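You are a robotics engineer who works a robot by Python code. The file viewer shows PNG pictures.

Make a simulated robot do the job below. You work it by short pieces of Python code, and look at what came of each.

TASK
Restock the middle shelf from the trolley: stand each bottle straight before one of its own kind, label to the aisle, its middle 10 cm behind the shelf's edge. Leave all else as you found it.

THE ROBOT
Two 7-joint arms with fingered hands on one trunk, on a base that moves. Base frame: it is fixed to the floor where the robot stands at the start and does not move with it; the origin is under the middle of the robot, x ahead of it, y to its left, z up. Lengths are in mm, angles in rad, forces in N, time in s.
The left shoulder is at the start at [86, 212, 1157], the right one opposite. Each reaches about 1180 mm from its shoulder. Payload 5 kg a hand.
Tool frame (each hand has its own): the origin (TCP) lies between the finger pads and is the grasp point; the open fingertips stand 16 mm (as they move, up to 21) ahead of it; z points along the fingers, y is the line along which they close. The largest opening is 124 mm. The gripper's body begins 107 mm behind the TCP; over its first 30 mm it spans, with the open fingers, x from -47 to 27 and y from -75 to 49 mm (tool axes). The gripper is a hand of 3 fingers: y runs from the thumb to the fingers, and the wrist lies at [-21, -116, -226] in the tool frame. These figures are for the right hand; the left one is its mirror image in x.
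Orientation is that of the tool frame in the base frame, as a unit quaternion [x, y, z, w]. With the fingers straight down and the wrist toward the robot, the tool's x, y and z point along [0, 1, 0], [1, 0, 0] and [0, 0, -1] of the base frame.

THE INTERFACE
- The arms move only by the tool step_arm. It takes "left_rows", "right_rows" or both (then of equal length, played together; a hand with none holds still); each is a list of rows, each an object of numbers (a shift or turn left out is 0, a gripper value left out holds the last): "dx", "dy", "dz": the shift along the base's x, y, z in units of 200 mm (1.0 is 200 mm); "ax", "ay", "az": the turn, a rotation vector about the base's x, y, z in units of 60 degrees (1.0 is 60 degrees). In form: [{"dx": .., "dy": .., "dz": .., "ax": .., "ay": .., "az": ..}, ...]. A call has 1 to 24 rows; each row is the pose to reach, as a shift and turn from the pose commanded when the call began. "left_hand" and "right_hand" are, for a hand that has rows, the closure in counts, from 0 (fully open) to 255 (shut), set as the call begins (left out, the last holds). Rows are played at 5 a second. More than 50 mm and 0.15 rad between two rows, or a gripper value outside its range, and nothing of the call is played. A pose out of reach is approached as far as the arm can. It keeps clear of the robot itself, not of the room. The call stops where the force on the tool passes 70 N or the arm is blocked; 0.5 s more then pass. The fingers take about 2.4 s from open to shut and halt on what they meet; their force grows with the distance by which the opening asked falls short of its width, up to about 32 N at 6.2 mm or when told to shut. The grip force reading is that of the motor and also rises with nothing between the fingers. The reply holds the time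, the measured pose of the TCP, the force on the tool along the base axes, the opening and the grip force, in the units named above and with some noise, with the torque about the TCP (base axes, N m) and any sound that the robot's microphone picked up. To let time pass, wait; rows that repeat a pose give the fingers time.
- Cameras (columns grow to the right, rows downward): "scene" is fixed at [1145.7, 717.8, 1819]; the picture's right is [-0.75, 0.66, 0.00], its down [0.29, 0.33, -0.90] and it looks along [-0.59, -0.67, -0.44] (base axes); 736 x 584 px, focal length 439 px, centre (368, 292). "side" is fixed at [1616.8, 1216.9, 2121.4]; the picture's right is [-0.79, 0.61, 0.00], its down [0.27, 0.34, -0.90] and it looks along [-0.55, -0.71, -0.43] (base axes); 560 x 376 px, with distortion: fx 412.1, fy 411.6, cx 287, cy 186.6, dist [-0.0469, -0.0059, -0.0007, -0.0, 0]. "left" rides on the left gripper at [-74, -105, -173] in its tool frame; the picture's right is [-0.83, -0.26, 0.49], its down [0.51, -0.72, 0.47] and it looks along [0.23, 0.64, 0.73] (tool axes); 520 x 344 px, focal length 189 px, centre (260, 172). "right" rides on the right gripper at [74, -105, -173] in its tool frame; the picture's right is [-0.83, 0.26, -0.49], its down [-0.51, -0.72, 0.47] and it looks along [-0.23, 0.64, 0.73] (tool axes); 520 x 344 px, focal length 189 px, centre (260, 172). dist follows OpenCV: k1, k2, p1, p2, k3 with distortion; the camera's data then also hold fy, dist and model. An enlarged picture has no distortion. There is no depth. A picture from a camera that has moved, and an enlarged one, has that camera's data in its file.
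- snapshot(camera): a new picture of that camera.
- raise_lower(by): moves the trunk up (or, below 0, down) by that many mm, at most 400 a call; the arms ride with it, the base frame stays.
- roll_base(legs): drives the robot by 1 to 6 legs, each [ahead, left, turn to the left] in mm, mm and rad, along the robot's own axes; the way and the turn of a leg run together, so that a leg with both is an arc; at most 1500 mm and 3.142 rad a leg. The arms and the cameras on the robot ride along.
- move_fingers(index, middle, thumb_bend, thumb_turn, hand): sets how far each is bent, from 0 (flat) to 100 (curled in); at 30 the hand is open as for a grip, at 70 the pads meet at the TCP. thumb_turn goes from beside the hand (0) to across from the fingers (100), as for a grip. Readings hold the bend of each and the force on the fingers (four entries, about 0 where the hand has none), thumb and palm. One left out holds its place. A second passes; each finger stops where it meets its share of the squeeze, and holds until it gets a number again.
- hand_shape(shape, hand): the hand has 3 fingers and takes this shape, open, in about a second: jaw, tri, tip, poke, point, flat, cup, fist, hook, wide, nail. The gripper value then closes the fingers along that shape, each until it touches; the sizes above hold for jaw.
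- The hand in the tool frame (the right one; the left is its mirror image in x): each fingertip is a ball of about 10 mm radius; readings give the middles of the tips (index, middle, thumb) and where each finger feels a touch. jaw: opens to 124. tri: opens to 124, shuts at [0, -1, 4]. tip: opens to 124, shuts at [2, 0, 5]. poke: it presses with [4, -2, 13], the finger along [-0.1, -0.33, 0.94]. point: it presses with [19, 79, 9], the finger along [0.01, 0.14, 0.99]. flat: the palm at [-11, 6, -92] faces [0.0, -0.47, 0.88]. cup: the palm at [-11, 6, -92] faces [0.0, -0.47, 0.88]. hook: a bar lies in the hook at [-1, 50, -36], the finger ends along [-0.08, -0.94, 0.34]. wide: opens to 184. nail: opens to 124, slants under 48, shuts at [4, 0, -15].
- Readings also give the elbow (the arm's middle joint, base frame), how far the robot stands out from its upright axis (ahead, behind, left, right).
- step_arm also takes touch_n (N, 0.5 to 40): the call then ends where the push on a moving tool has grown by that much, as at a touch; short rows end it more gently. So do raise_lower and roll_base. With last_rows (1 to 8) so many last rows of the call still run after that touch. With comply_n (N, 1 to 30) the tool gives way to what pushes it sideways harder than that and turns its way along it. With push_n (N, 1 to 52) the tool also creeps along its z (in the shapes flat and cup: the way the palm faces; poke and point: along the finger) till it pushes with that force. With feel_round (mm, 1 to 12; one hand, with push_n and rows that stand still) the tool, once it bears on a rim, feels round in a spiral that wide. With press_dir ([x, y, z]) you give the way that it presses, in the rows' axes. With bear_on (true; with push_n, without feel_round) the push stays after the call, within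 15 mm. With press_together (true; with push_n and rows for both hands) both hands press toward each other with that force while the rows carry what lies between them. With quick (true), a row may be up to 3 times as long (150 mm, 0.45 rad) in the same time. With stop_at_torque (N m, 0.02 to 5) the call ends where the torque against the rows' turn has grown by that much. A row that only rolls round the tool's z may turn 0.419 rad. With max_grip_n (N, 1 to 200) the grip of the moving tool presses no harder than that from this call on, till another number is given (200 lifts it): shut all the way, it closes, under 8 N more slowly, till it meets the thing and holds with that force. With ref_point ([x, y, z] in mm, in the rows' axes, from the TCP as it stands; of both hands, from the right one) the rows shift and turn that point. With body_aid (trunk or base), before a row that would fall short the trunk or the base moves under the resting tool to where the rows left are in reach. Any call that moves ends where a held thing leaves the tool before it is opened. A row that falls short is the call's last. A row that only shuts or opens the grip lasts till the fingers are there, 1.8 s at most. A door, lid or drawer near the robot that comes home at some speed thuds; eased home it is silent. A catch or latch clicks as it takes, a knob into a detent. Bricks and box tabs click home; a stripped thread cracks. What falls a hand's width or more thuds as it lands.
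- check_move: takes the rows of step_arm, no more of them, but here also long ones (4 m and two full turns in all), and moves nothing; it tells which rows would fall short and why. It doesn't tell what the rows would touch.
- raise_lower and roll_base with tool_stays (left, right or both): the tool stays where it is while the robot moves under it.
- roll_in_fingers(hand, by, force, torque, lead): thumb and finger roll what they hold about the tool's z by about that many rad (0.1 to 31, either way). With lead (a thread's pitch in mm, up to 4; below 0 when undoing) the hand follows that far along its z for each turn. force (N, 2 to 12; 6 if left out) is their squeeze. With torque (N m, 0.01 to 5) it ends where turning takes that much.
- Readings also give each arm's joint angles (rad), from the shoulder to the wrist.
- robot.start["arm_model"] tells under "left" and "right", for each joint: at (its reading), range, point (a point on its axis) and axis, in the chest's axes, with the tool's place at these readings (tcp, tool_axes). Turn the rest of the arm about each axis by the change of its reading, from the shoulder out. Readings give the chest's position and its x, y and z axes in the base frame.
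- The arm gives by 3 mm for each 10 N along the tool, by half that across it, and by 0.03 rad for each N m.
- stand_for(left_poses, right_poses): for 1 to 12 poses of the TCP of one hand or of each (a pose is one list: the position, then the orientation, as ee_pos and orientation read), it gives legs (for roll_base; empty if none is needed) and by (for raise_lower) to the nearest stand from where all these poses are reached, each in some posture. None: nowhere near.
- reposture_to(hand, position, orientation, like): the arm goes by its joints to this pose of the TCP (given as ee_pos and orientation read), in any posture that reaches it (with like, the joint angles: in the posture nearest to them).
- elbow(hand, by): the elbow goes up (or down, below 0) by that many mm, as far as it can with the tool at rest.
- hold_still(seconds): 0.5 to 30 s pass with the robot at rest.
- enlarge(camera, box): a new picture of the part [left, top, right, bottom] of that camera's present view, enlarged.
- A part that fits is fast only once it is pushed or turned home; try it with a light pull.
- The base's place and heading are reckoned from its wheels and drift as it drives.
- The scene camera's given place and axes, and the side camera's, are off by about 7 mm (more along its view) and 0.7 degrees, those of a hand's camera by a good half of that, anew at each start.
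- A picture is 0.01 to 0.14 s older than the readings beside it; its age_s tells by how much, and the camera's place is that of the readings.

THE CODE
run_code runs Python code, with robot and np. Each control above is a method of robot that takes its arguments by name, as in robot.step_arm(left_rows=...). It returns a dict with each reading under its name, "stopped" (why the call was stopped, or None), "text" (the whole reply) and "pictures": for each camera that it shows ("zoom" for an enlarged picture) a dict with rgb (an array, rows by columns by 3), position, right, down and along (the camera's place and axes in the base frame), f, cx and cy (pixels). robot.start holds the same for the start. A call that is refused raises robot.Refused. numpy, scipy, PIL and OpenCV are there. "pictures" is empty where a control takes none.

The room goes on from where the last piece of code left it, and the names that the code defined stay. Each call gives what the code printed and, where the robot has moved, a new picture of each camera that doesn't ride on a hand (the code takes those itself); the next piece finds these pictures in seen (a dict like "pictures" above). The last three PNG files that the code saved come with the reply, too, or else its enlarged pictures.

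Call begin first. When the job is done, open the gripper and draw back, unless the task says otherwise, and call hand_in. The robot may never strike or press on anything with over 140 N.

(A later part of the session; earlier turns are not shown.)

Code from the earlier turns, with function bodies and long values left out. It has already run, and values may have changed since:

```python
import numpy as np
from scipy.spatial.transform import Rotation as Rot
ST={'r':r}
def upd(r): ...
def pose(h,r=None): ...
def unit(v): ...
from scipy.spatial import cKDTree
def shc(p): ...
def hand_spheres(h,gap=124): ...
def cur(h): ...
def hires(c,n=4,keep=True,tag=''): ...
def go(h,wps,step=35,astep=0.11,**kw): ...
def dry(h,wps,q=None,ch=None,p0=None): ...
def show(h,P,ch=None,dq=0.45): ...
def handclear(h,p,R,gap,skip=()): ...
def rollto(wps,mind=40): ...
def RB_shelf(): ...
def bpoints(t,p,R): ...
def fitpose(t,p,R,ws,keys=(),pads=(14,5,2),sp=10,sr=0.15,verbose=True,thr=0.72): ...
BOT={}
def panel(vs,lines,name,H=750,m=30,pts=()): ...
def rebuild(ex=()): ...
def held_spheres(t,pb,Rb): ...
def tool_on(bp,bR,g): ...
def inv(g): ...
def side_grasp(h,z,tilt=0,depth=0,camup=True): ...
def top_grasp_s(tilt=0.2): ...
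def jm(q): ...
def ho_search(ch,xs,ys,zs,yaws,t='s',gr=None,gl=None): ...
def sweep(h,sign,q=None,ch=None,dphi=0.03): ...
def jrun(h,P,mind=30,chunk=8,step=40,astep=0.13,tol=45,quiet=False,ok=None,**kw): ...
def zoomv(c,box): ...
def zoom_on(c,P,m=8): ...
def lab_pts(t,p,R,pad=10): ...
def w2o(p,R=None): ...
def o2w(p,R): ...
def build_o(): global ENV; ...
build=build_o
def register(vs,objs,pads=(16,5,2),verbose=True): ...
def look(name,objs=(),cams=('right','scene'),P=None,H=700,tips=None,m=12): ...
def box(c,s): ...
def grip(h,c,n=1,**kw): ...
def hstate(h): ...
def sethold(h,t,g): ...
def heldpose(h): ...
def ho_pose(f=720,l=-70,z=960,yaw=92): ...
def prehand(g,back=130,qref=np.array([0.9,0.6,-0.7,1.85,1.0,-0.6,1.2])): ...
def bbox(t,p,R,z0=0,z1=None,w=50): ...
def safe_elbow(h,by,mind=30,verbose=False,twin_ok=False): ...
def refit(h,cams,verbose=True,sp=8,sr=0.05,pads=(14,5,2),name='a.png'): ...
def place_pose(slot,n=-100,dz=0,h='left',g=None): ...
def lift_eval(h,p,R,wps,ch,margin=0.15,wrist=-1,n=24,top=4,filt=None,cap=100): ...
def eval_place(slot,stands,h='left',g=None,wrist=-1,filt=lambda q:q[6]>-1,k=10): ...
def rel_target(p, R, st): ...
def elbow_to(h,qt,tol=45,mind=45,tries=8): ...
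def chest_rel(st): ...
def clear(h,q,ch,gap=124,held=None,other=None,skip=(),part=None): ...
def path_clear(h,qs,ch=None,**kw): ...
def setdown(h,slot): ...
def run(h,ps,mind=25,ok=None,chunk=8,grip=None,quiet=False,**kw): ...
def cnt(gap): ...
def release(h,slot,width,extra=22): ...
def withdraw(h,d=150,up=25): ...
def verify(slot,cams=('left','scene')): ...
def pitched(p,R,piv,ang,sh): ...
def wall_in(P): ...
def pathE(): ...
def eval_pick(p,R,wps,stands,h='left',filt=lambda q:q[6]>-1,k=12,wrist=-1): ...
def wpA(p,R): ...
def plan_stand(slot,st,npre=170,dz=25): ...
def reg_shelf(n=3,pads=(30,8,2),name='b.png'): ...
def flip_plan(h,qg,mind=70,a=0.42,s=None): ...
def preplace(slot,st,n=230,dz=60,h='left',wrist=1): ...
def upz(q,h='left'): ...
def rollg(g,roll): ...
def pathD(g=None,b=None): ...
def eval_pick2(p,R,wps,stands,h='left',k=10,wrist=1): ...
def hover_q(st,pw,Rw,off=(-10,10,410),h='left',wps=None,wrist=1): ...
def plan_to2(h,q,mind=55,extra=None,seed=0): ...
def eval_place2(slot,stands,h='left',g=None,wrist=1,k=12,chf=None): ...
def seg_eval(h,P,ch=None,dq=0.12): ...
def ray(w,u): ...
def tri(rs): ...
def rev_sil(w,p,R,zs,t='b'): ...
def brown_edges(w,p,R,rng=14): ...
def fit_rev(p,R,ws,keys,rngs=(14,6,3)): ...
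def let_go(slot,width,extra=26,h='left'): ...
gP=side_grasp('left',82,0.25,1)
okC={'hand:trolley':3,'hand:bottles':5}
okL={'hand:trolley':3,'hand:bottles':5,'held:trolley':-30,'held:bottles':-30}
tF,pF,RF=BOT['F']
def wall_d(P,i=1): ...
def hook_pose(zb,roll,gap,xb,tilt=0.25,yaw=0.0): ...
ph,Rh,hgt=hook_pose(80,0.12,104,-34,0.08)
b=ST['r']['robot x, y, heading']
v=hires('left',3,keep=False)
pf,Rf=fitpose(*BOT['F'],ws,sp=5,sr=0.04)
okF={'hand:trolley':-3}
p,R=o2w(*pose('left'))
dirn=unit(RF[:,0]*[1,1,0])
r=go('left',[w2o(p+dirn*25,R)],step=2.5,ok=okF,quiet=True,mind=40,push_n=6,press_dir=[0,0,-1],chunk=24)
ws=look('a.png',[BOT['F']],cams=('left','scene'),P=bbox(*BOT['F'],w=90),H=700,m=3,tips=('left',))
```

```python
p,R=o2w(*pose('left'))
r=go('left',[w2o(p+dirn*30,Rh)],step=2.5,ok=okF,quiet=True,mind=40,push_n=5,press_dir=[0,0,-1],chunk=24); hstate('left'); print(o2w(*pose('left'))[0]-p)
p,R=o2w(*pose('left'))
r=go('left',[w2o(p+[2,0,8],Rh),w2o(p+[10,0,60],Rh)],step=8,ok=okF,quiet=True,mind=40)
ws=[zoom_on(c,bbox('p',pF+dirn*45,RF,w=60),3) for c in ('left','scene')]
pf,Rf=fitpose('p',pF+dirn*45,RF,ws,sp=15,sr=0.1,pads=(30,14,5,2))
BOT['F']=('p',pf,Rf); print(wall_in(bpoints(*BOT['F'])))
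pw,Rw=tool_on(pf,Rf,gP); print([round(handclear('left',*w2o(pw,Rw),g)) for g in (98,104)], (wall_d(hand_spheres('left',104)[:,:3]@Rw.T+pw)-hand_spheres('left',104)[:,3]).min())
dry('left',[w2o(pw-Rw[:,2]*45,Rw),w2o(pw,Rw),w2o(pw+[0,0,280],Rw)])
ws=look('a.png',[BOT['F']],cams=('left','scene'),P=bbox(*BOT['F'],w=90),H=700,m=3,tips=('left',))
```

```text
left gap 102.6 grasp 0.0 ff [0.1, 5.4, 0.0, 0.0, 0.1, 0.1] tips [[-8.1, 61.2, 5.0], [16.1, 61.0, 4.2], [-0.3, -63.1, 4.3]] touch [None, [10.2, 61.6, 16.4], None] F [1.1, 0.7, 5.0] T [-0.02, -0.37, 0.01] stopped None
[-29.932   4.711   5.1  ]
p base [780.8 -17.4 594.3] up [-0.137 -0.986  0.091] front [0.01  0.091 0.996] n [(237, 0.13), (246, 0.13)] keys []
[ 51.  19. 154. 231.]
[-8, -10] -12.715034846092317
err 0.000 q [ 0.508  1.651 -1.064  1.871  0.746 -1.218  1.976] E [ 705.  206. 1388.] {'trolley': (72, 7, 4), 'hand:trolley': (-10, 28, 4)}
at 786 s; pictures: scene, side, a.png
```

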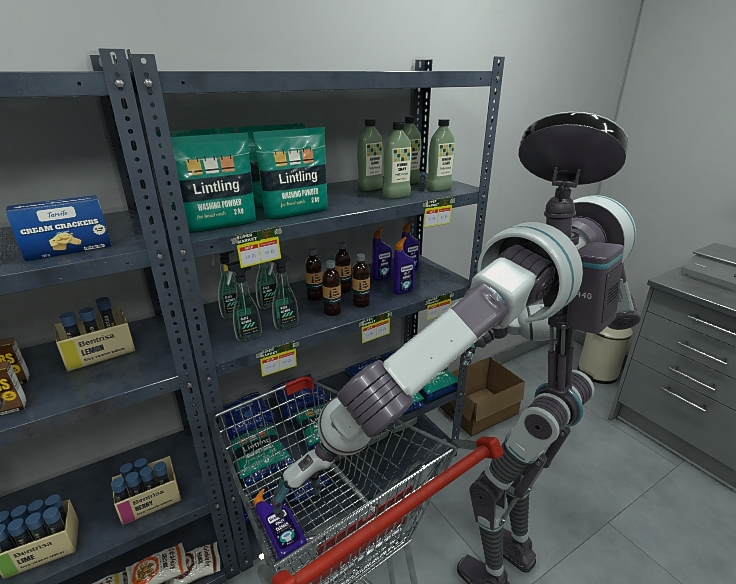

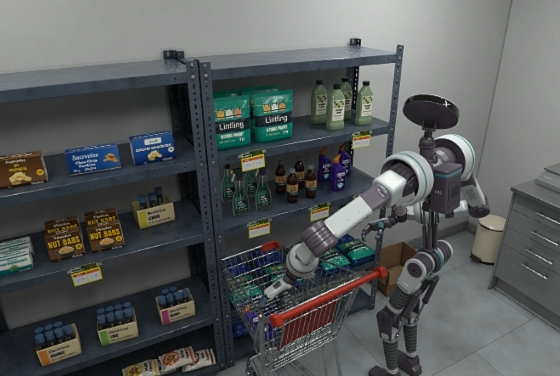

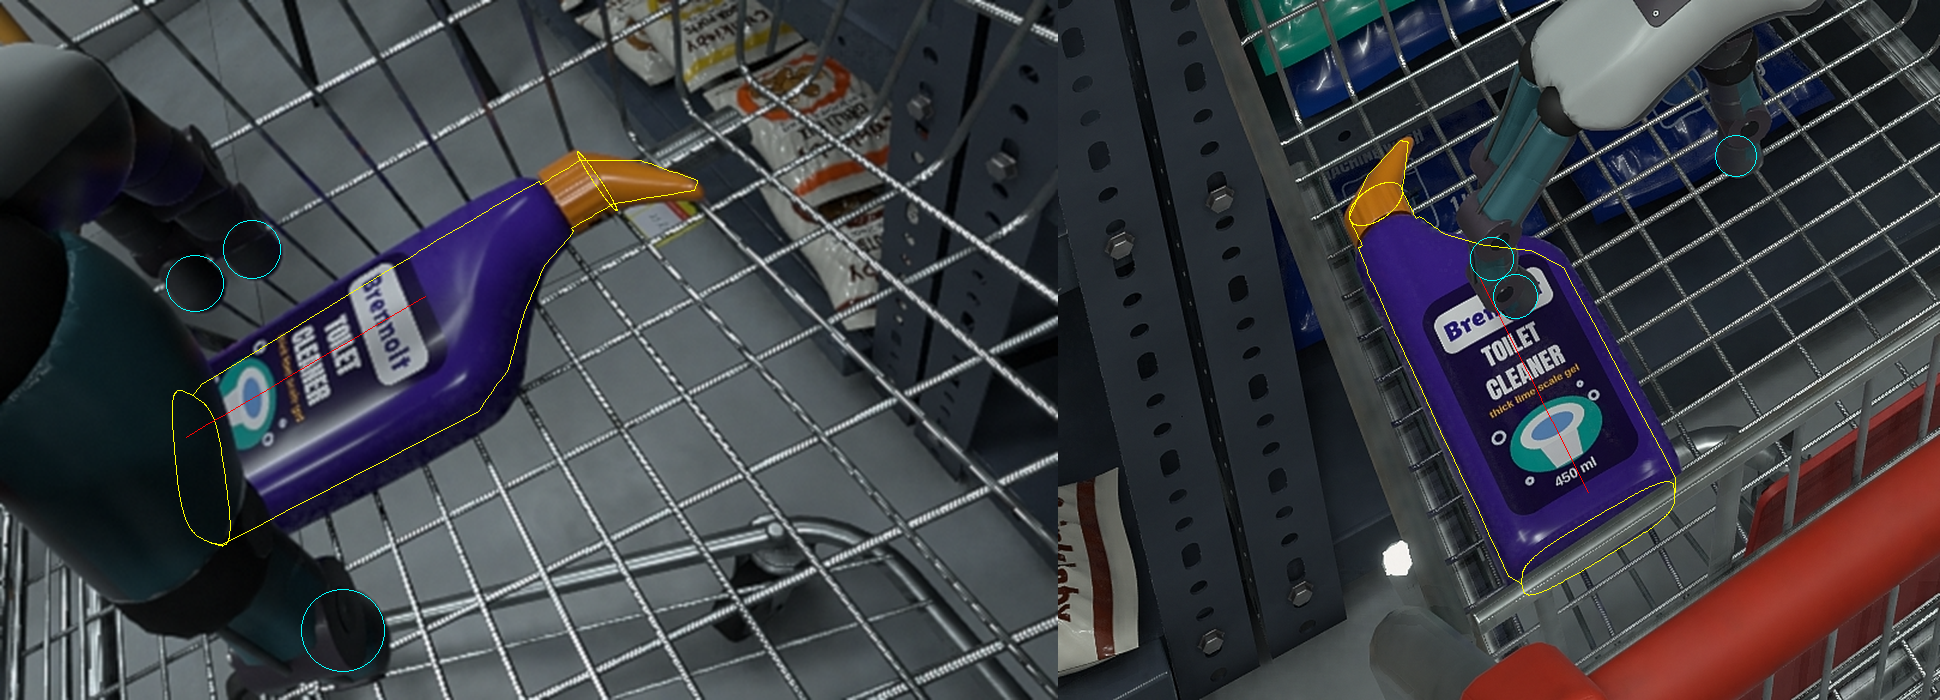

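```python
tF,pF,RF=BOT['F']; Fp=cKDTree(bpoints(*BOT['F']))
for roll in (0.08,0.14):
  for xb in (-44,-47,-50):
    p,R,hgt=hook_pose(80,roll,104,xb,0.08); H=hand_spheres('left',104); A=H[:,:3]@R.T+p; d=wall_d(A)-H[:,3]
    print(roll,xb,'h %.1f'%hgt,'wall',d[[13,14,15,17,18,19]].round(),'thumb',(RF.T@(A[8]-pF)).round())
```

```text
0.08 -44 h 23.2 wall [12. 10. 21. 14. 11. 23.] thumb [ 79. -15.  84.]
0.08 -47 h 19.8 wall [ 9.  6. 18. 10.  8. 19.] thumb [ 76. -12.  84.]
0.08 -50 h 12.8 wall [ 5.  2. 14.  7.  4. 16.] thumb [73. -5. 84.]
0.14 -44 h 23.0 wall [12. 11. 24. 14. 13. 26.] thumb [78. -8. 84.]
0.14 -47 h 19.8 wall [ 9.  8. 21. 10.  9. 22.] thumb [75. -4. 84.]
0.14 -50 h 12.2 wall [ 5.  4. 17.  7.  6. 19.] thumb [72.  3. 84.]
at 786 s; pictures: none, as the robot has not moved
```

```python
ph,Rh,hgt=hook_pose(84,0.11,104,-50,0.08); dirn=unit(RF[:,0]*[1,1,0])
r=go('left',[w2o(ph+[-5,0,32],Rh)],step=12,ok=okF,quiet=True,mind=40,touch_n=3); assert not r['stopped']
r=go('left',[w2o(ph+[0,0,20],Rh),w2o(ph+[0,0,-1],Rh)],step=1.5,ok=okF,quiet=True,mind=40,touch_n=3,chunk=24); print(o2w(*pose('left'))[0]-ph); hstate('left')
p,R=o2w(*pose('left'))
if (p-ph)[2]<8:
    r=go('left',[w2o(p+dirn*38,Rh)],step=2.5,ok=okF,quiet=True,mind=40,touch_n=10,chunk=24); hstate('left'); print(o2w(*pose('left'))[0]-p)
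ws=look('a.png',[BOT['F']],cams=('left','scene'),P=bbox(*BOT['F'],w=90),H=700,m=3,tips=('left',))
```

```text
[ 1.901 -0.152  0.469]
left gap 102.9 grasp 0.1 ff [0.6, 0.4, 0.1, 0.1, 0.0, 0.0] tips [[-7.7, 62.1, 5.0], [15.8, 62.1, 4.2], [-0.3, -63.1, 4.3]] touch [[-8.9, 54.3, 7.9], [16.0, 53.4, 7.5], None] F [0.3, -0.2, 1.4] T [-0.04, -0.06, 0.01] stopped None
left gap 102.3 grasp 0.2 ff [0.0, 1.6, 0.0, 0.1, 0.0, 0.1] tips [[-8.0, 60.6, 5.1], [15.0, 62.2, 4.6], [-0.3, -63.1, 4.3]] touch [None, [16.5, 53.5, 7.6], None] F [2.2, -1.2, 0.8] T [0.01, -0.07, -0.06] stopped None
[-36.908   4.009  -1.7  ]
at 797 s; pictures: scene, side, a.png
```

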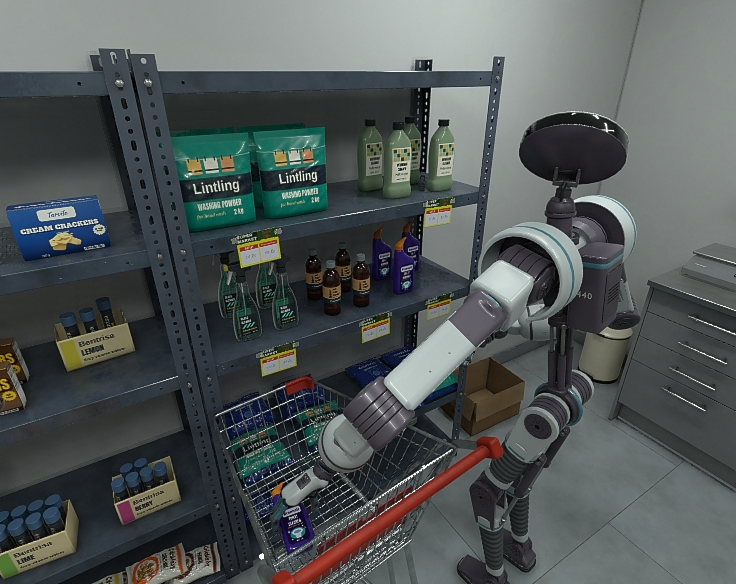

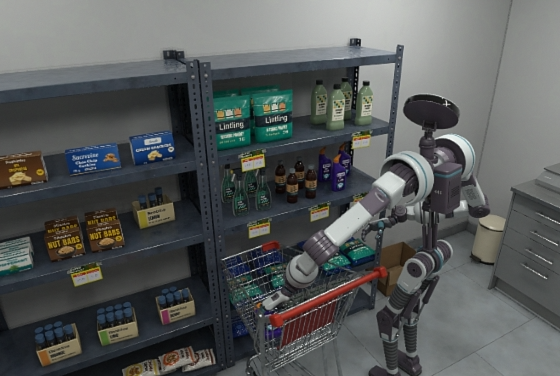

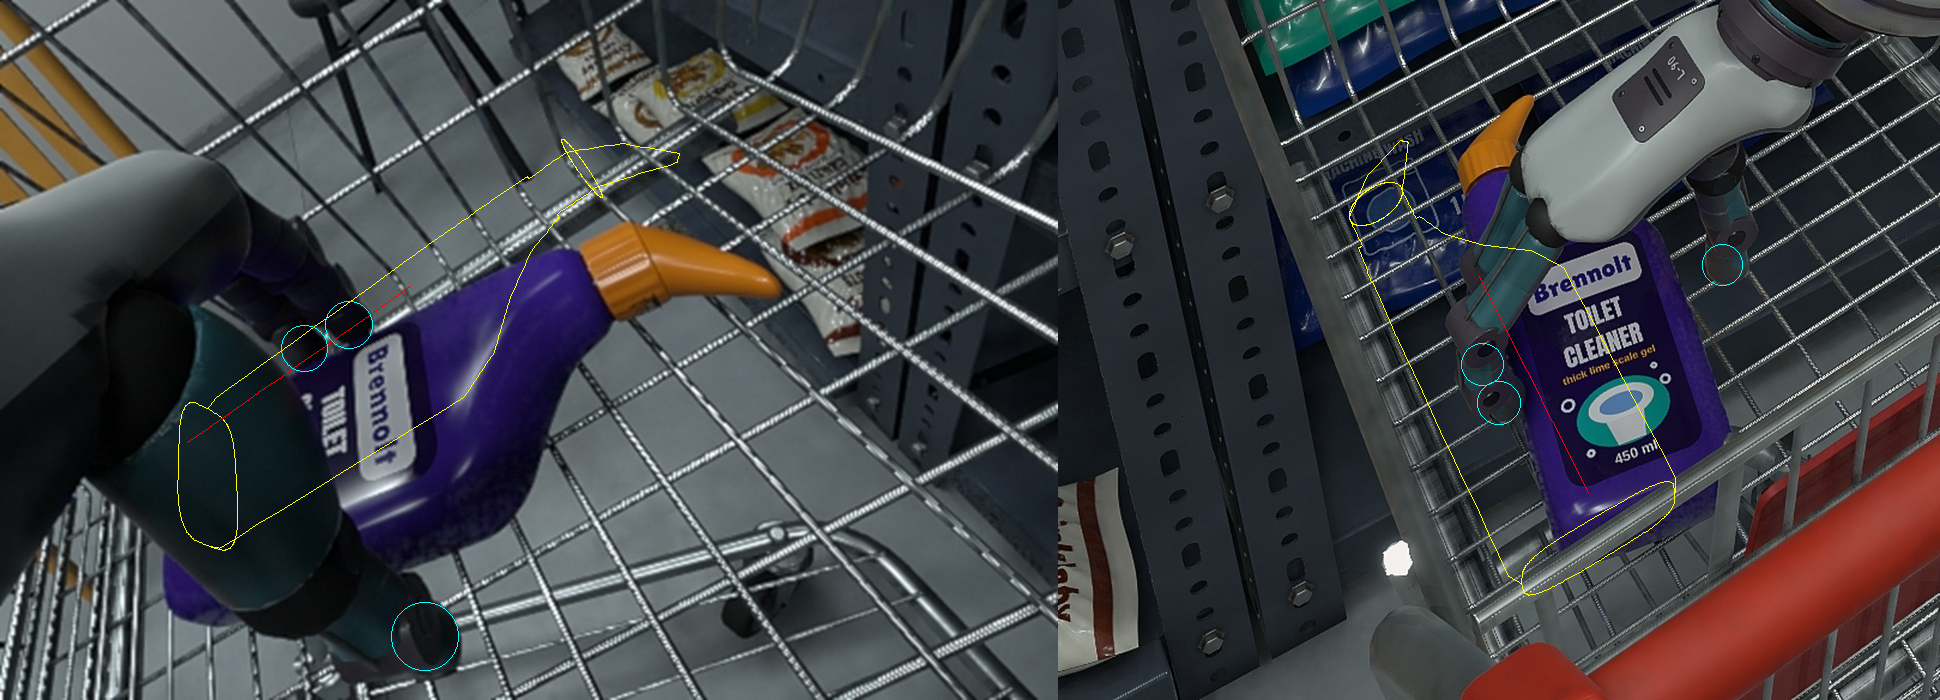

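```python
p,R=o2w(*pose('left'))
r=go('left',[w2o(p-dirn*4+[0,0,2],Rh),w2o(p-dirn*6+[0,0,60],Rh)],step=8,ok=okF,quiet=True,mind=40)
nz=-RF[:,1]; Q=Rot.from_rotvec(nz*-0.22).as_matrix(); c=pF+RF[:,2]*70+dirn*37; R0=Q@RF; p0=c-R0[:,2]*70
ws=[zoom_on(c,bbox('p',p0,R0,w=60),3) for c in ('left','scene')]
pf,Rf=fitpose('p',p0,R0,ws,sp=15,sr=0.1,pads=(30,14,5,2))
BOT['F']=('p',pf,Rf); print(wall_in(bpoints(*BOT['F'])))
pw,Rw=tool_on(pf,Rf,gP); print([round(handclear('left',*w2o(pw,Rw),g)) for g in (98,104)], (wall_d(hand_spheres('left',104)[:,:3]@Rw.T+pw)-hand_spheres('left',104)[:,3]).min())
dry('left',[w2o(pw-Rw[:,2]*45,Rw),w2o(pw,Rw)]); dry('left',[w2o(pw-Rw[:,2]*45,Rw),w2o(pw,Rw),w2o(pw+[0,0,280],Rw)])
ws=look('a.png',[BOT['F']],cams=('left','scene'),P=bbox(*BOT['F'],w=90),H=700,m=3,tips=('left',))
```

```text
p base [757.8  -7.4 594.2] up [-0.294 -0.951  0.091] front [0.006 0.094 0.996] n [(171, 0.73), (278, 0.13)] keys []
[ 62.  53. 140. 190.]
[8, 8] 25.48447872142639
err 0.000 q [ 0.37   1.204 -1.188  1.442  0.33  -1.006  2.101] E [ 661.  159. 1182.] {'trolley': (69, 7, 4), 'hand:trolley': (8, 27, 4)}
err 0.000 q [ 0.458  1.692 -1.087  1.991  0.614 -1.171  2.004] E [ 704.  213. 1406.] {'trolley': (69, 7, 4), 'hand:trolley': (8, 27, 4)}
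at 800 s; pictures: scene, side, a.png
```

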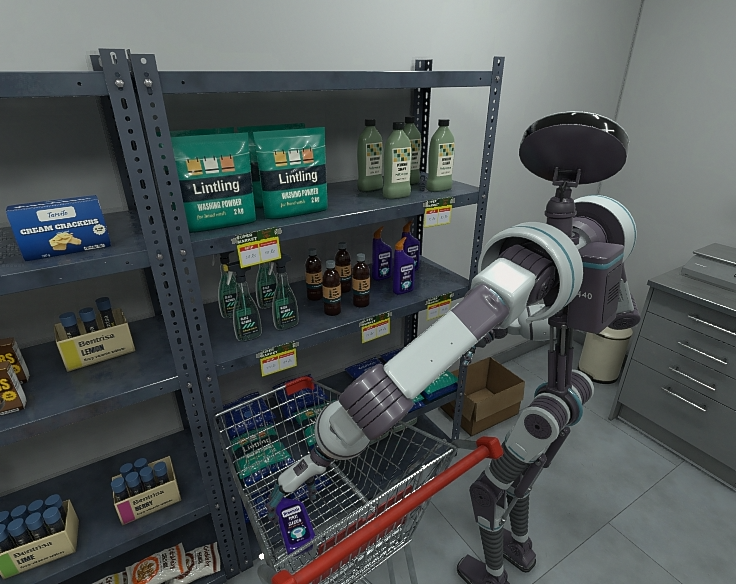

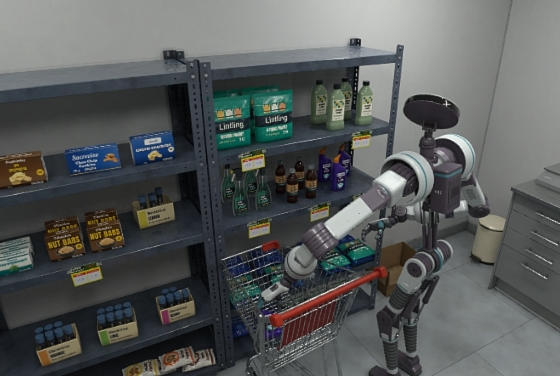

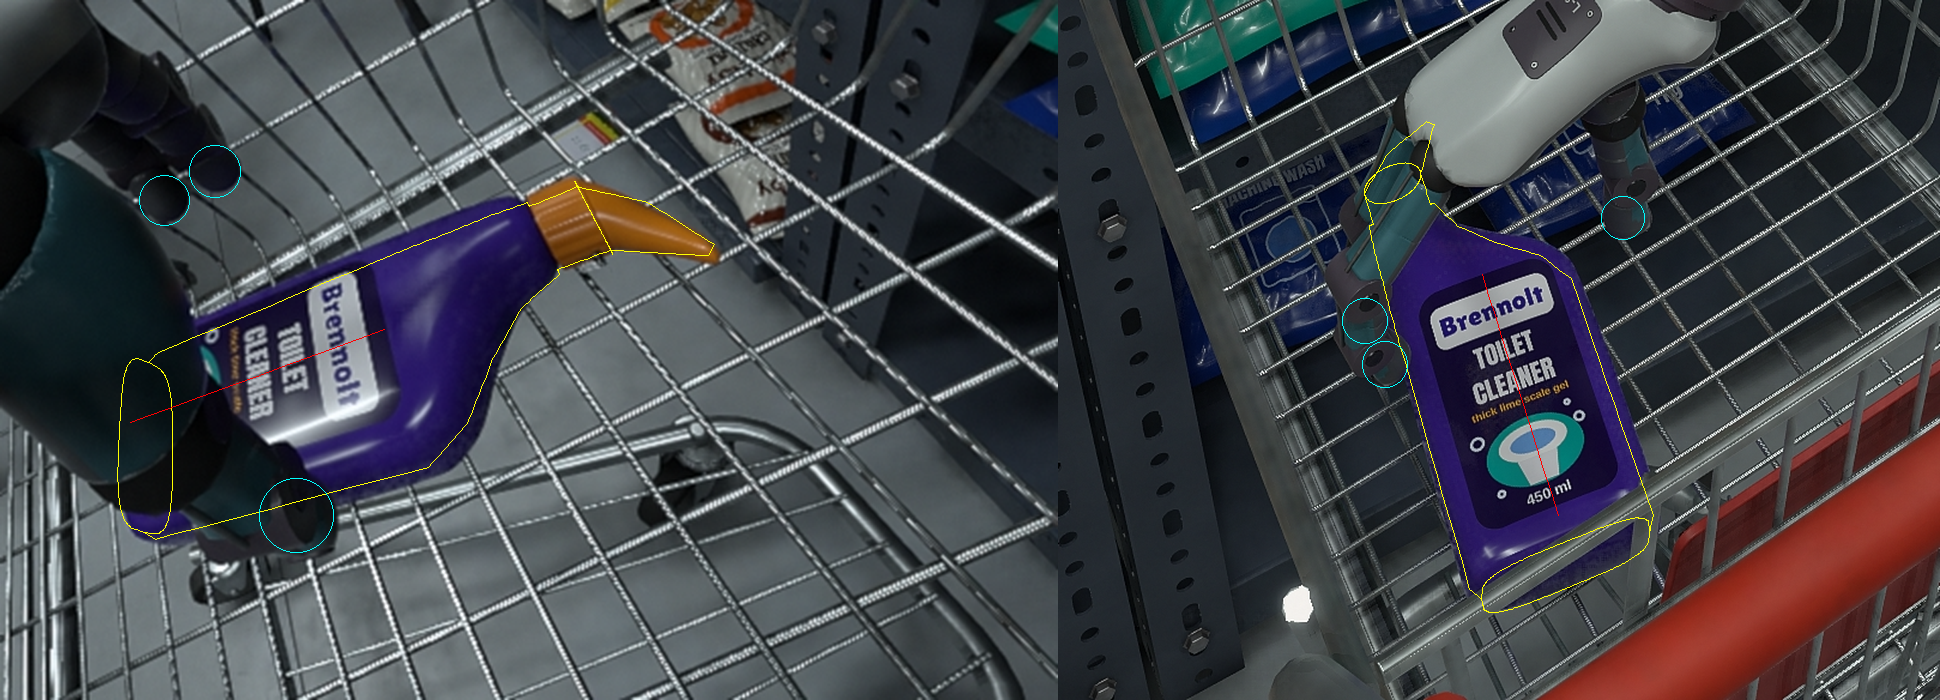

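```python
pg,Rg=w2o(pw+[0,0,-1],Rw)
r=go('left',[(pg-Rg[:,2]*45,Rg)],step=12,astep=0.06,ok=okC,quiet=True,mind=40)
r=go('left',[(pg,Rg)],step=4,ok=okC,touch_n=3,mind=40,chunk=12)
e=Rg.T@(pose('left')[0]-pg); print(e.round(1)); hstate('left'); assert abs(e[2])<3
r=grip('left',255,n=3,max_grip_n=8); hstate('left')
r=grip('left',255,n=3,max_grip_n=32); r=grip('left',255,n=3); hstate('left')
sethold('left','p',tool_on(*inv(o2w(*pose('left'))),(pf,Rf)))
p,R=pose('left')
r=go('left',[(p+[0,0,5],R),(p+[0,0,40],R)],step=5,ok=okL,touch_n=10,quiet=True,mind=40); assert not r['stopped']
r=upd(robot.hold_still(seconds=0.6)); print(r['left_mean force'],r['left_ft_torque']); hstate('left')
hp=heldpose('left')
ws=look('a.png',[hp],cams=('left','scene'),P=bbox(*hp,w=90),H=700,m=3,tips=('left',))
```

```text
pred err 0.000 q [ 0.39   1.206 -1.213  1.444  0.33  -1.004  2.114] E [ 662.  155. 1184.] {'trolley': (72, 7, 11), 'hand:trolley': (7, 27, 11)}
t 803.9 stopped None base [12.9, 223.6, -1.566] chest [15.3, 234.3, 1379.0] pitch 0.1
  left p [722.7, -122.2, 598.9] q [0.814, 0.576, 0.072, -0.035] F [0.3, 0.2, 0.1] T [-0.01, 0.03, -0.01] gap 102.1 ff [0.0, 0.0, 0.0, 0.0, 0.0, 0.0]
     j [0.38, 1.204, -1.201, 1.443, 0.326, -1.007, 2.112] elbow [661.2, 155.5, 1180.5]
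[-0.4 -0.7  0.8]
left gap 102.1 grasp 0.0 ff [0.0, 0.0, 0.0, 0.0, 0.0, 0.0] tips [[-8.0, 60.6, 5.1], [16.2, 61.8, 5.4], [-0.3, -63.1, 4.3]] touch None F [0.3, 0.2, 0.1] T [-0.01, 0.03, -0.01] stopped None
left gap 86.7 grasp 8.0 ff [4.8, 2.9, 0.1, 0.0, 6.3, 0.0] tips [[-8.3, 52.8, 4.7], [14.4, 52.7, 5.3], [0.3, -52.5, 3.4]] touch [[-7.9, 45.4, 4.6], [15.6, 45.2, 5.1], [-0.1, -42.6, 3.9]] F [1.2, 0.0, 0.7] T [0.0, 0.0, 0.01] stopped None
left gap 81.5 grasp 32.0 ff [20.0, 10.3, 0.1, 0.0, 29.3, 0.0] tips [[-7.9, 51.2, 5.6], [16.1, 51.5, 5.0], [-0.9, -50.1, 3.8]] touch [[-7.7, 45.1, 5.0], [16.8, 45.7, 5.4], [-0.1, -42.5, 3.9]] F [0.9, -1.1, -0.2] T [0.0, 0.01, 0.03] stopped None
[0.39, 0.12, -5.52] [0.0, 0.01, -0.04]
left gap 81.4 grasp 31.8 ff [19.2, 10.2, 0.0, 0.0, 29.6, 0.1] tips [[-9.1, 51.0, 4.5], [16.1, 51.5, 5.0], [-0.1, -50.9, 3.9]] touch [[-9.3, 44.8, 5.0], [16.0, 44.5, 4.7], [-0.3, -43.0, 3.3]] F [-0.1, -0.8, -5.4] T [0.0, 0.01, -0.04] stopped None
at 810 s; pictures: scene, side, a.png
```

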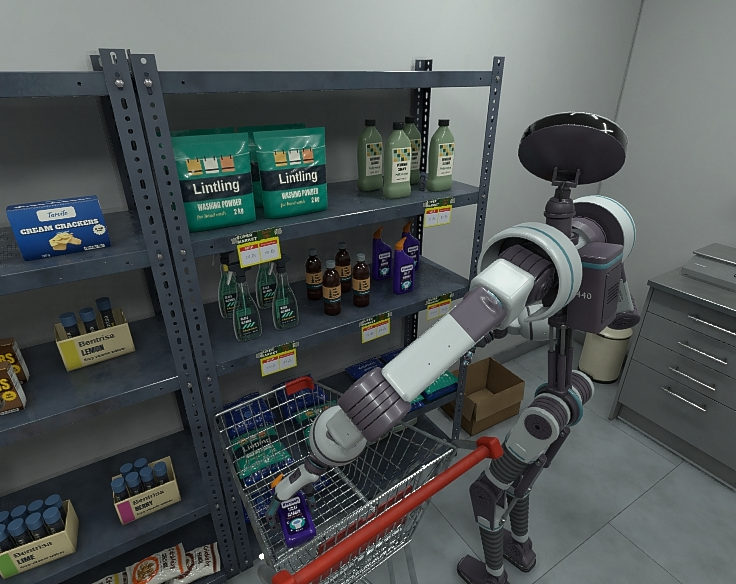

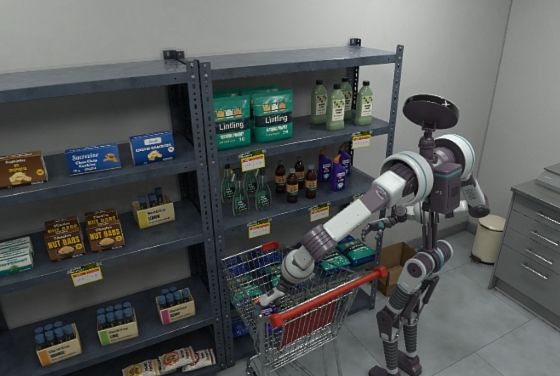

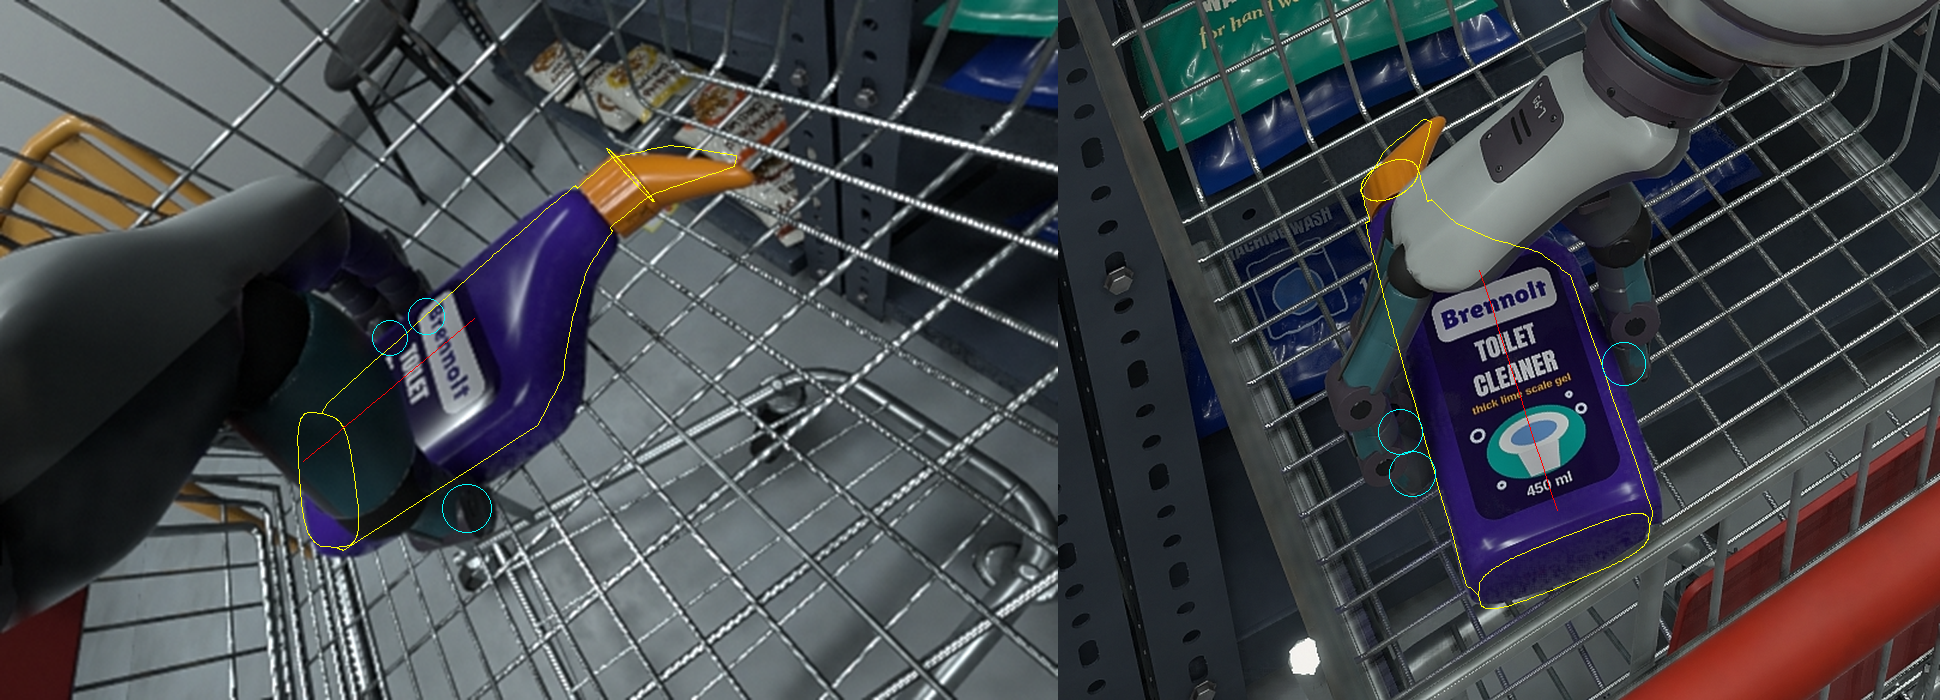

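```python
BOT.pop('F'); rebuild()
p,R=pose('left')
wp=[(p+[0,0,150],R),(p+[0,-10,400],R)]
dry('left',wp)
r=go('left',wp,step=30,chunk=5,ok={'held:trolley':10}); hstate('left')
eval_place2('p2',[(x,y,th) for x in (-680,-610,-540) for y in (400,480,560) for th in (-0.75,-0.9,-1.05,-1.2)],wrist=-1,k=10)
```

```text
err 0.000 q [ 0.561  1.919 -0.957  2.137  0.865 -1.229  1.841] E [ 687.  255. 1508.] {'trolley': (106, 10, 0), 'hand:trolley': (43, 32, 0), 'held:trolley': (52, 35, 0)}
pred err 0.000 q [ 0.56   1.919 -0.957  2.137  0.865 -1.229  1.842] E [ 687.  255. 1508.] {'trolley': (105, 10, 0), 'hand:trolley': (44, 32, 0), 'held:trolley': (53, 35, 0)}
t 814.7 stopped None base [12.9, 223.5, -1.566] chest [15.2, 241.6, 1382.3] pitch 0.1
  left p [720.3, -131.6, 1038.2] q [0.814, 0.577, 0.068, -0.032] F [0.2, 1.0, -5.3] T [0.03, 0.01, -0.01] gap 79.4 ff [20.2, 10.5, 0.0, 0.0, 30.9, 0.0]
     j [0.489, 1.906, -0.923, 2.126, 0.859, -1.223, 1.861] elbow [687.2, 256.7, 1508.6]
  >> left_touch: [[-8.6, 45.9, 4.5], [14.9, 45.4, 4.9], [-1.9, -43.2, 3.5]]
left gap 79.4 grasp 32.1 ff [20.2, 10.5, 0.0, 0.0, 30.9, 0.0] tips [[-7.9, 51.2, 5.0], [14.6, 52.6, 5.0], [-0.5, -51.3, 3.4]] touch [[-8.6, 45.9, 4.5], [14.9, 45.4, 4.9], [-1.9, -43.2, 3.5]] F [0.2, 1.0, -5.3] T [0.03, 0.01, -0.01] stopped None
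p2 (-680, 400, -0.75) 238 113 125 0.48 [ 0.935  0.074 -0.966  1.301 -0.251 -0.651  2.374] [ 0.749  0.574 -0.902  1.918 -0.082 -0.759  2.351] [-260.  310. 1071.]
p2 (-540, 480, -1.05) 368 102 125 0.47 [ 0.854  0.083 -0.826  1.352 -0.46  -0.851  2.449] [ 0.56   0.5   -0.746  2.048 -0.326 -1.045  2.375] [-171.  294. 1045.]
p2 (-610, 400, -0.75) 307 166 126 0.45 [ 0.976  0.077 -1.132  1.381 -0.311 -0.787  2.552] [ 0.817  0.578 -1.078  2.012 -0.205 -0.902  2.524] [-184.  303. 1082.]
p2 (-610, 480, -0.9) 297 79 126 0.44 [ 0.974  0.037 -0.958  1.192 -0.37  -0.719  2.505] [ 0.743  0.519 -0.902  1.909 -0.216 -0.91   2.435] [-215.  308. 1086.]
p2 (-610, 400, -0.9) 307 96 125 0.43 [ 0.865  0.177 -0.944  1.479 -0.338 -0.822  2.449] [ 0.627  0.65  -0.849  2.088 -0.219 -0.93   2.448] [-185.  298. 1049.]
p2 (-540, 400, -0.75) 377 210 126 0.41 [ 0.958  0.027 -1.191  1.435 -0.364 -0.896  2.592] [ 0.806  0.514 -1.148  2.085 -0.287 -1.036  2.547] [-136.  289. 1075.]
p2 (-540, 480, -0.9) 366 146 126 0.39 [ 0.953 -0.013 -1.012  1.243 -0.425 -0.819  2.548] [ 0.728  0.451 -0.964  1.972 -0.301 -1.028  2.456] [-169.  299. 1078.]
p2 (-540, 560, -1.05) 358 92 126 0.38 [ 1.036 -0.011 -0.939  1.019 -0.465 -0.752  2.623] [ 0.755  0.454 -0.892  1.851 -0.315 -1.03   2.488] [-186.  305. 1111.]
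p2 (-540, 400, -0.9) 376 159 125 0.36 [ 0.93   0.166 -1.12   1.524 -0.375 -0.961  2.604] [ 0.734  0.638 -1.062  2.155 -0.32  -1.094  2.59 ] [-110.  279. 1067.]
p2 (-680, 480, -0.75) 228 70 125 0.34 [ 1.098 -0.062 -1.088  0.97  -0.301 -0.548  2.572] [ 0.933  0.482 -1.074  1.735 -0.127 -0.751  2.494] [-277.  313. 1134.]
at 815 s; pictures: scene, side
```

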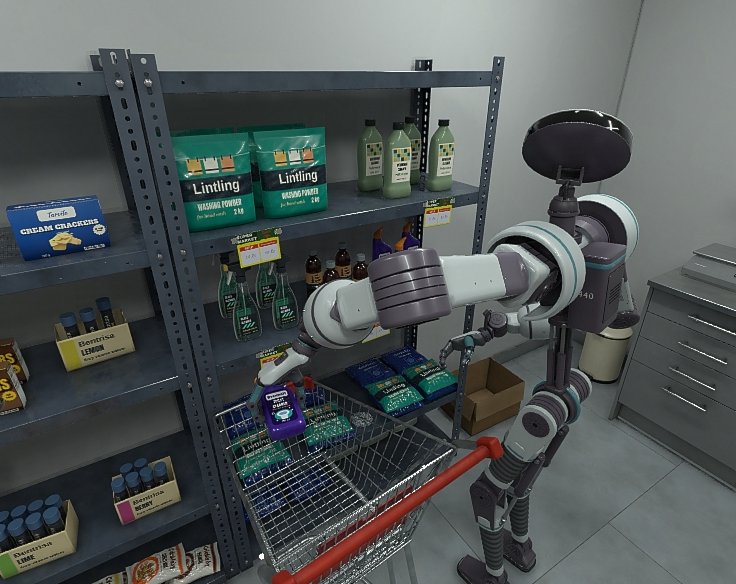

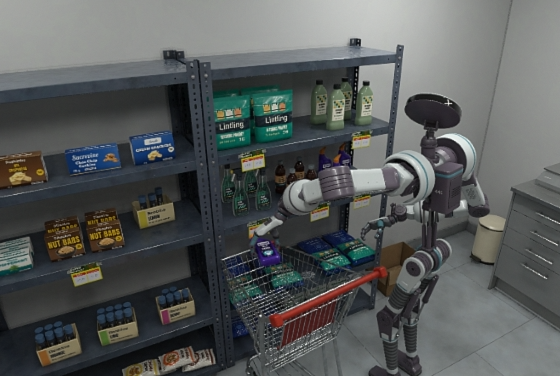

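```python
b=ST['r']['robot x, y, heading']
r=rollto([(-40,260,b[2]),(-300,320,b[2]),(-420,560,b[2])]); build()
stP=(-600,420,-0.85); qpre=preplace('p2',stP,n=200,dz=80,wrist=-1)
q0=cur('left'); show('left',[q0,qpre],dq=0.25); print(seg_eval('left',[q0,qpre]))
```

```text
{'left': (67, 'held:trolley', 35, [-332.73, 385.45, -1.57]), 'right': (99, 'hand:shelf', 14, [8.09, 226.82, -1.57]), 'body': (194, [8.09, 226.82, -1.57])}
stand 35 [-412.2, 563.8, -1.571]
[ 0.904  0.094 -0.981  1.385 -0.348 -0.79   2.463] -> [ 0.71   0.68  -0.863  2.176 -0.103 -0.997  2.407] e 0.000 {'hand:shelf': (31, 25, 0), 'held:shelf': (-4, 35, 0), 'held:stock': (145, 36, 0), 'hand:placed': (52, 27, 0), 'held:placed': (64, 35, 0)} right 115
[ 0.533  1.661 -0.911  2.138  0.661 -1.178  1.974] E [ 279.  549. 1402.] W [ 101.  195. 1204.] p [181. 103. 981.] 195
[ 0.577  1.416 -0.899  2.147  0.47  -1.133  2.082] E [ 268.  497. 1299.] W [  13.  159. 1170.] p [ 43.  10. 966.] 203
[ 0.622  1.17  -0.887  2.157  0.279 -1.087  2.191] E [ 230.  439. 1207.] W [ -85.  131. 1159.] p [-109.  -61.  994.] 152
[ 0.666  0.925 -0.875  2.166  0.088 -1.042  2.299] E [ 165.  379. 1130.] W [-187.  114. 1172.] p [-261. -105. 1065.] 84
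[ 0.71   0.68  -0.863  2.176 -0.103 -0.997  2.407] E [  79.  323. 1073.] W [-287.  112. 1206.] p [-398. -114. 1170.] 74
(np.float64(71.22879188472018), np.float64(0.10458995955324306))
at 822 s; pictures: scene, side
```

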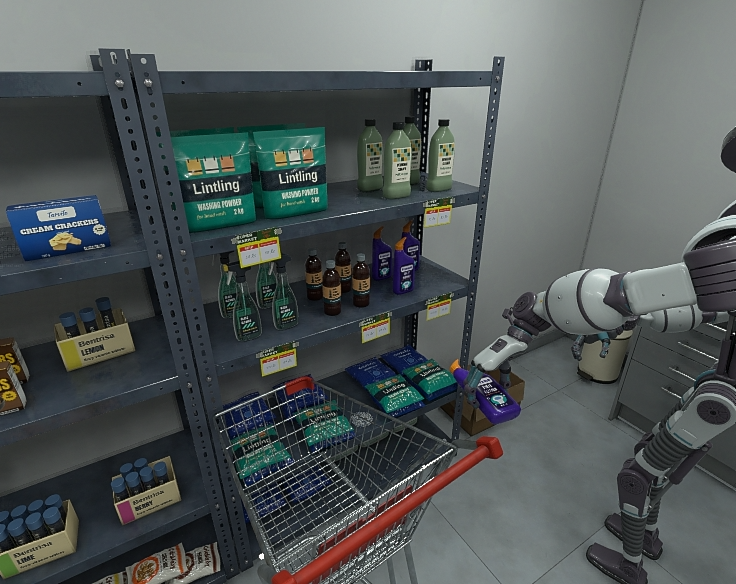

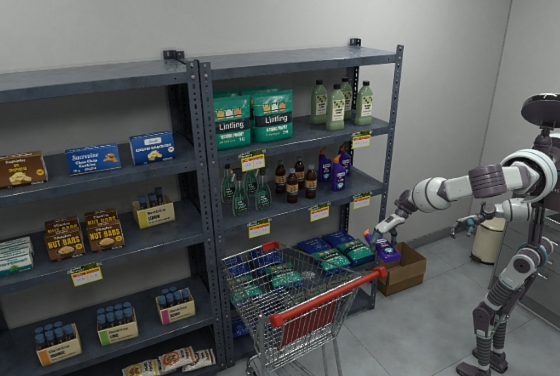

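```python
qm=q0+(qpre-q0)*0.6
r=jrun('left',[q0,qm],mind=50,chunk=7)
b=ST['r']['robot x, y, heading']
r=rollto([(b[0],b[1],-1.15)]); build()
e=seg_eval('left',[cur('left'),qpre]); print(e); assert e[0]>80
r=jrun('left',[cur('left'),qpre],mind=50,chunk=7); hstate('left')
b=ST['r']['robot x, y, heading']
r=rollto([(b[0],b[1],-0.85),(-595,425,-0.85)]); build()
reg_shelf()
hp=heldpose('left'); print(shc(hp[1]),RB_shelf().T@hp[2])
ws=look('a.png',[hp],cams=('left','scene'),P=bbox(*hp,w=70),H=700,m=3)
```

```text
7/14 elbow 5->5 (None) dq 0.05
  14/14 elbow 7->7 (None) dq 0.06
t 826.3 stopped None base [-412.2, 563.8, -1.571] chest [-411.5, 583.3, 1382.3] pitch 0.0
  left p [-109.0, -61.7, 1005.2] q [0.859, 0.384, -0.313, 0.13] F [-0.3, 1.1, -5.9] T [-0.03, 0.0, 0.01] gap 78.5 ff [20.4, 10.5, 0.0, 0.0, 30.8, 0.0]
     j [0.581, 1.164, -0.824, 2.169, 0.283, -1.098, 2.166] elbow [228.5, 442.8, 1200.9]
  >> left_touch: [[-8.0, 45.1, 4.6], [15.7, 45.1, 4.6], [0.3, -43.4, 3.9]]
{'left': (171, 'held:shelf', 42, [-412.2, 563.8, -1.53]), 'right': (138, 'furn', 7, [-412.2, 563.8, -1.53]), 'body': (486, [-412.2, 563.8, -1.15])}
stand 36 [-415.0, 563.9, -1.154]
(np.float64(202.38391099233195), np.float64(0.8091749046119208))
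  5/10 elbow 11->11 (None) dq 0.05
  10/10 elbow 21->21 (None) dq 0.07
t 830.9 stopped None base [-414.9, 564.0, -1.154] chest [-419.4, 582.6, 1382.2] pitch 2.5
  left p [-124.9, -48.4, 1178.6] q [0.683, 0.396, -0.53, 0.31] F [-0.1, 0.2, -6.0] T [0.01, 0.02, -0.02] gap 78.7 ff [19.1, 10.9, 0.0, 0.1, 30.1, 0.0]
     j [0.674, 0.648, -0.801, 2.185, -0.087, -1.004, 2.34] elbow [118.7, 544.8, 1059.0]
  >> left_touch: [[-6.9, 45.6, 4.8], [16.0, 44.5, 5.2], [1.2, -42.7, 3.8]]
left gap 78.7 grasp 32.2 ff [19.1, 10.9, 0.0, 0.1, 30.1, 0.0] tips [[-6.7, 51.5, 4.6], [15.7, 52.1, 4.5], [1.2, -51.3, 3.7]] touch [[-6.9, 45.6, 4.8], [16.0, 44.5, 5.2], [1.2, -42.7, 3.8]] F [-0.1, 0.2, -6.0] T [0.01, 0.02, -0.02] stopped None
{'left': (185, 'held:shelf', 41, [-595.0, 425.0, -0.85]), 'right': (120, 'furn', 7, [-595.0, 425.0, -0.85]), 'body': (318, [-595.0, 425.0, -0.85])}
stand 37 [-594.0, 420.9, -0.857]
stand 37 [-16.467 -10.859  45.349] dz 0.4 shift at objects [-2.6 11.7  0. ] [(106, 0.35), (151, 0.27), (278, 0.4), (85, 0.8), (43, 0.79), (20, 0.38)]
[-798.212  209.698 1097.121] [[ 1.     0.006  0.004]
 [-0.006  1.    -0.003]
 [-0.004  0.003  1.   ]]
at 835 s; pictures: scene, side, b.png, a.png
```

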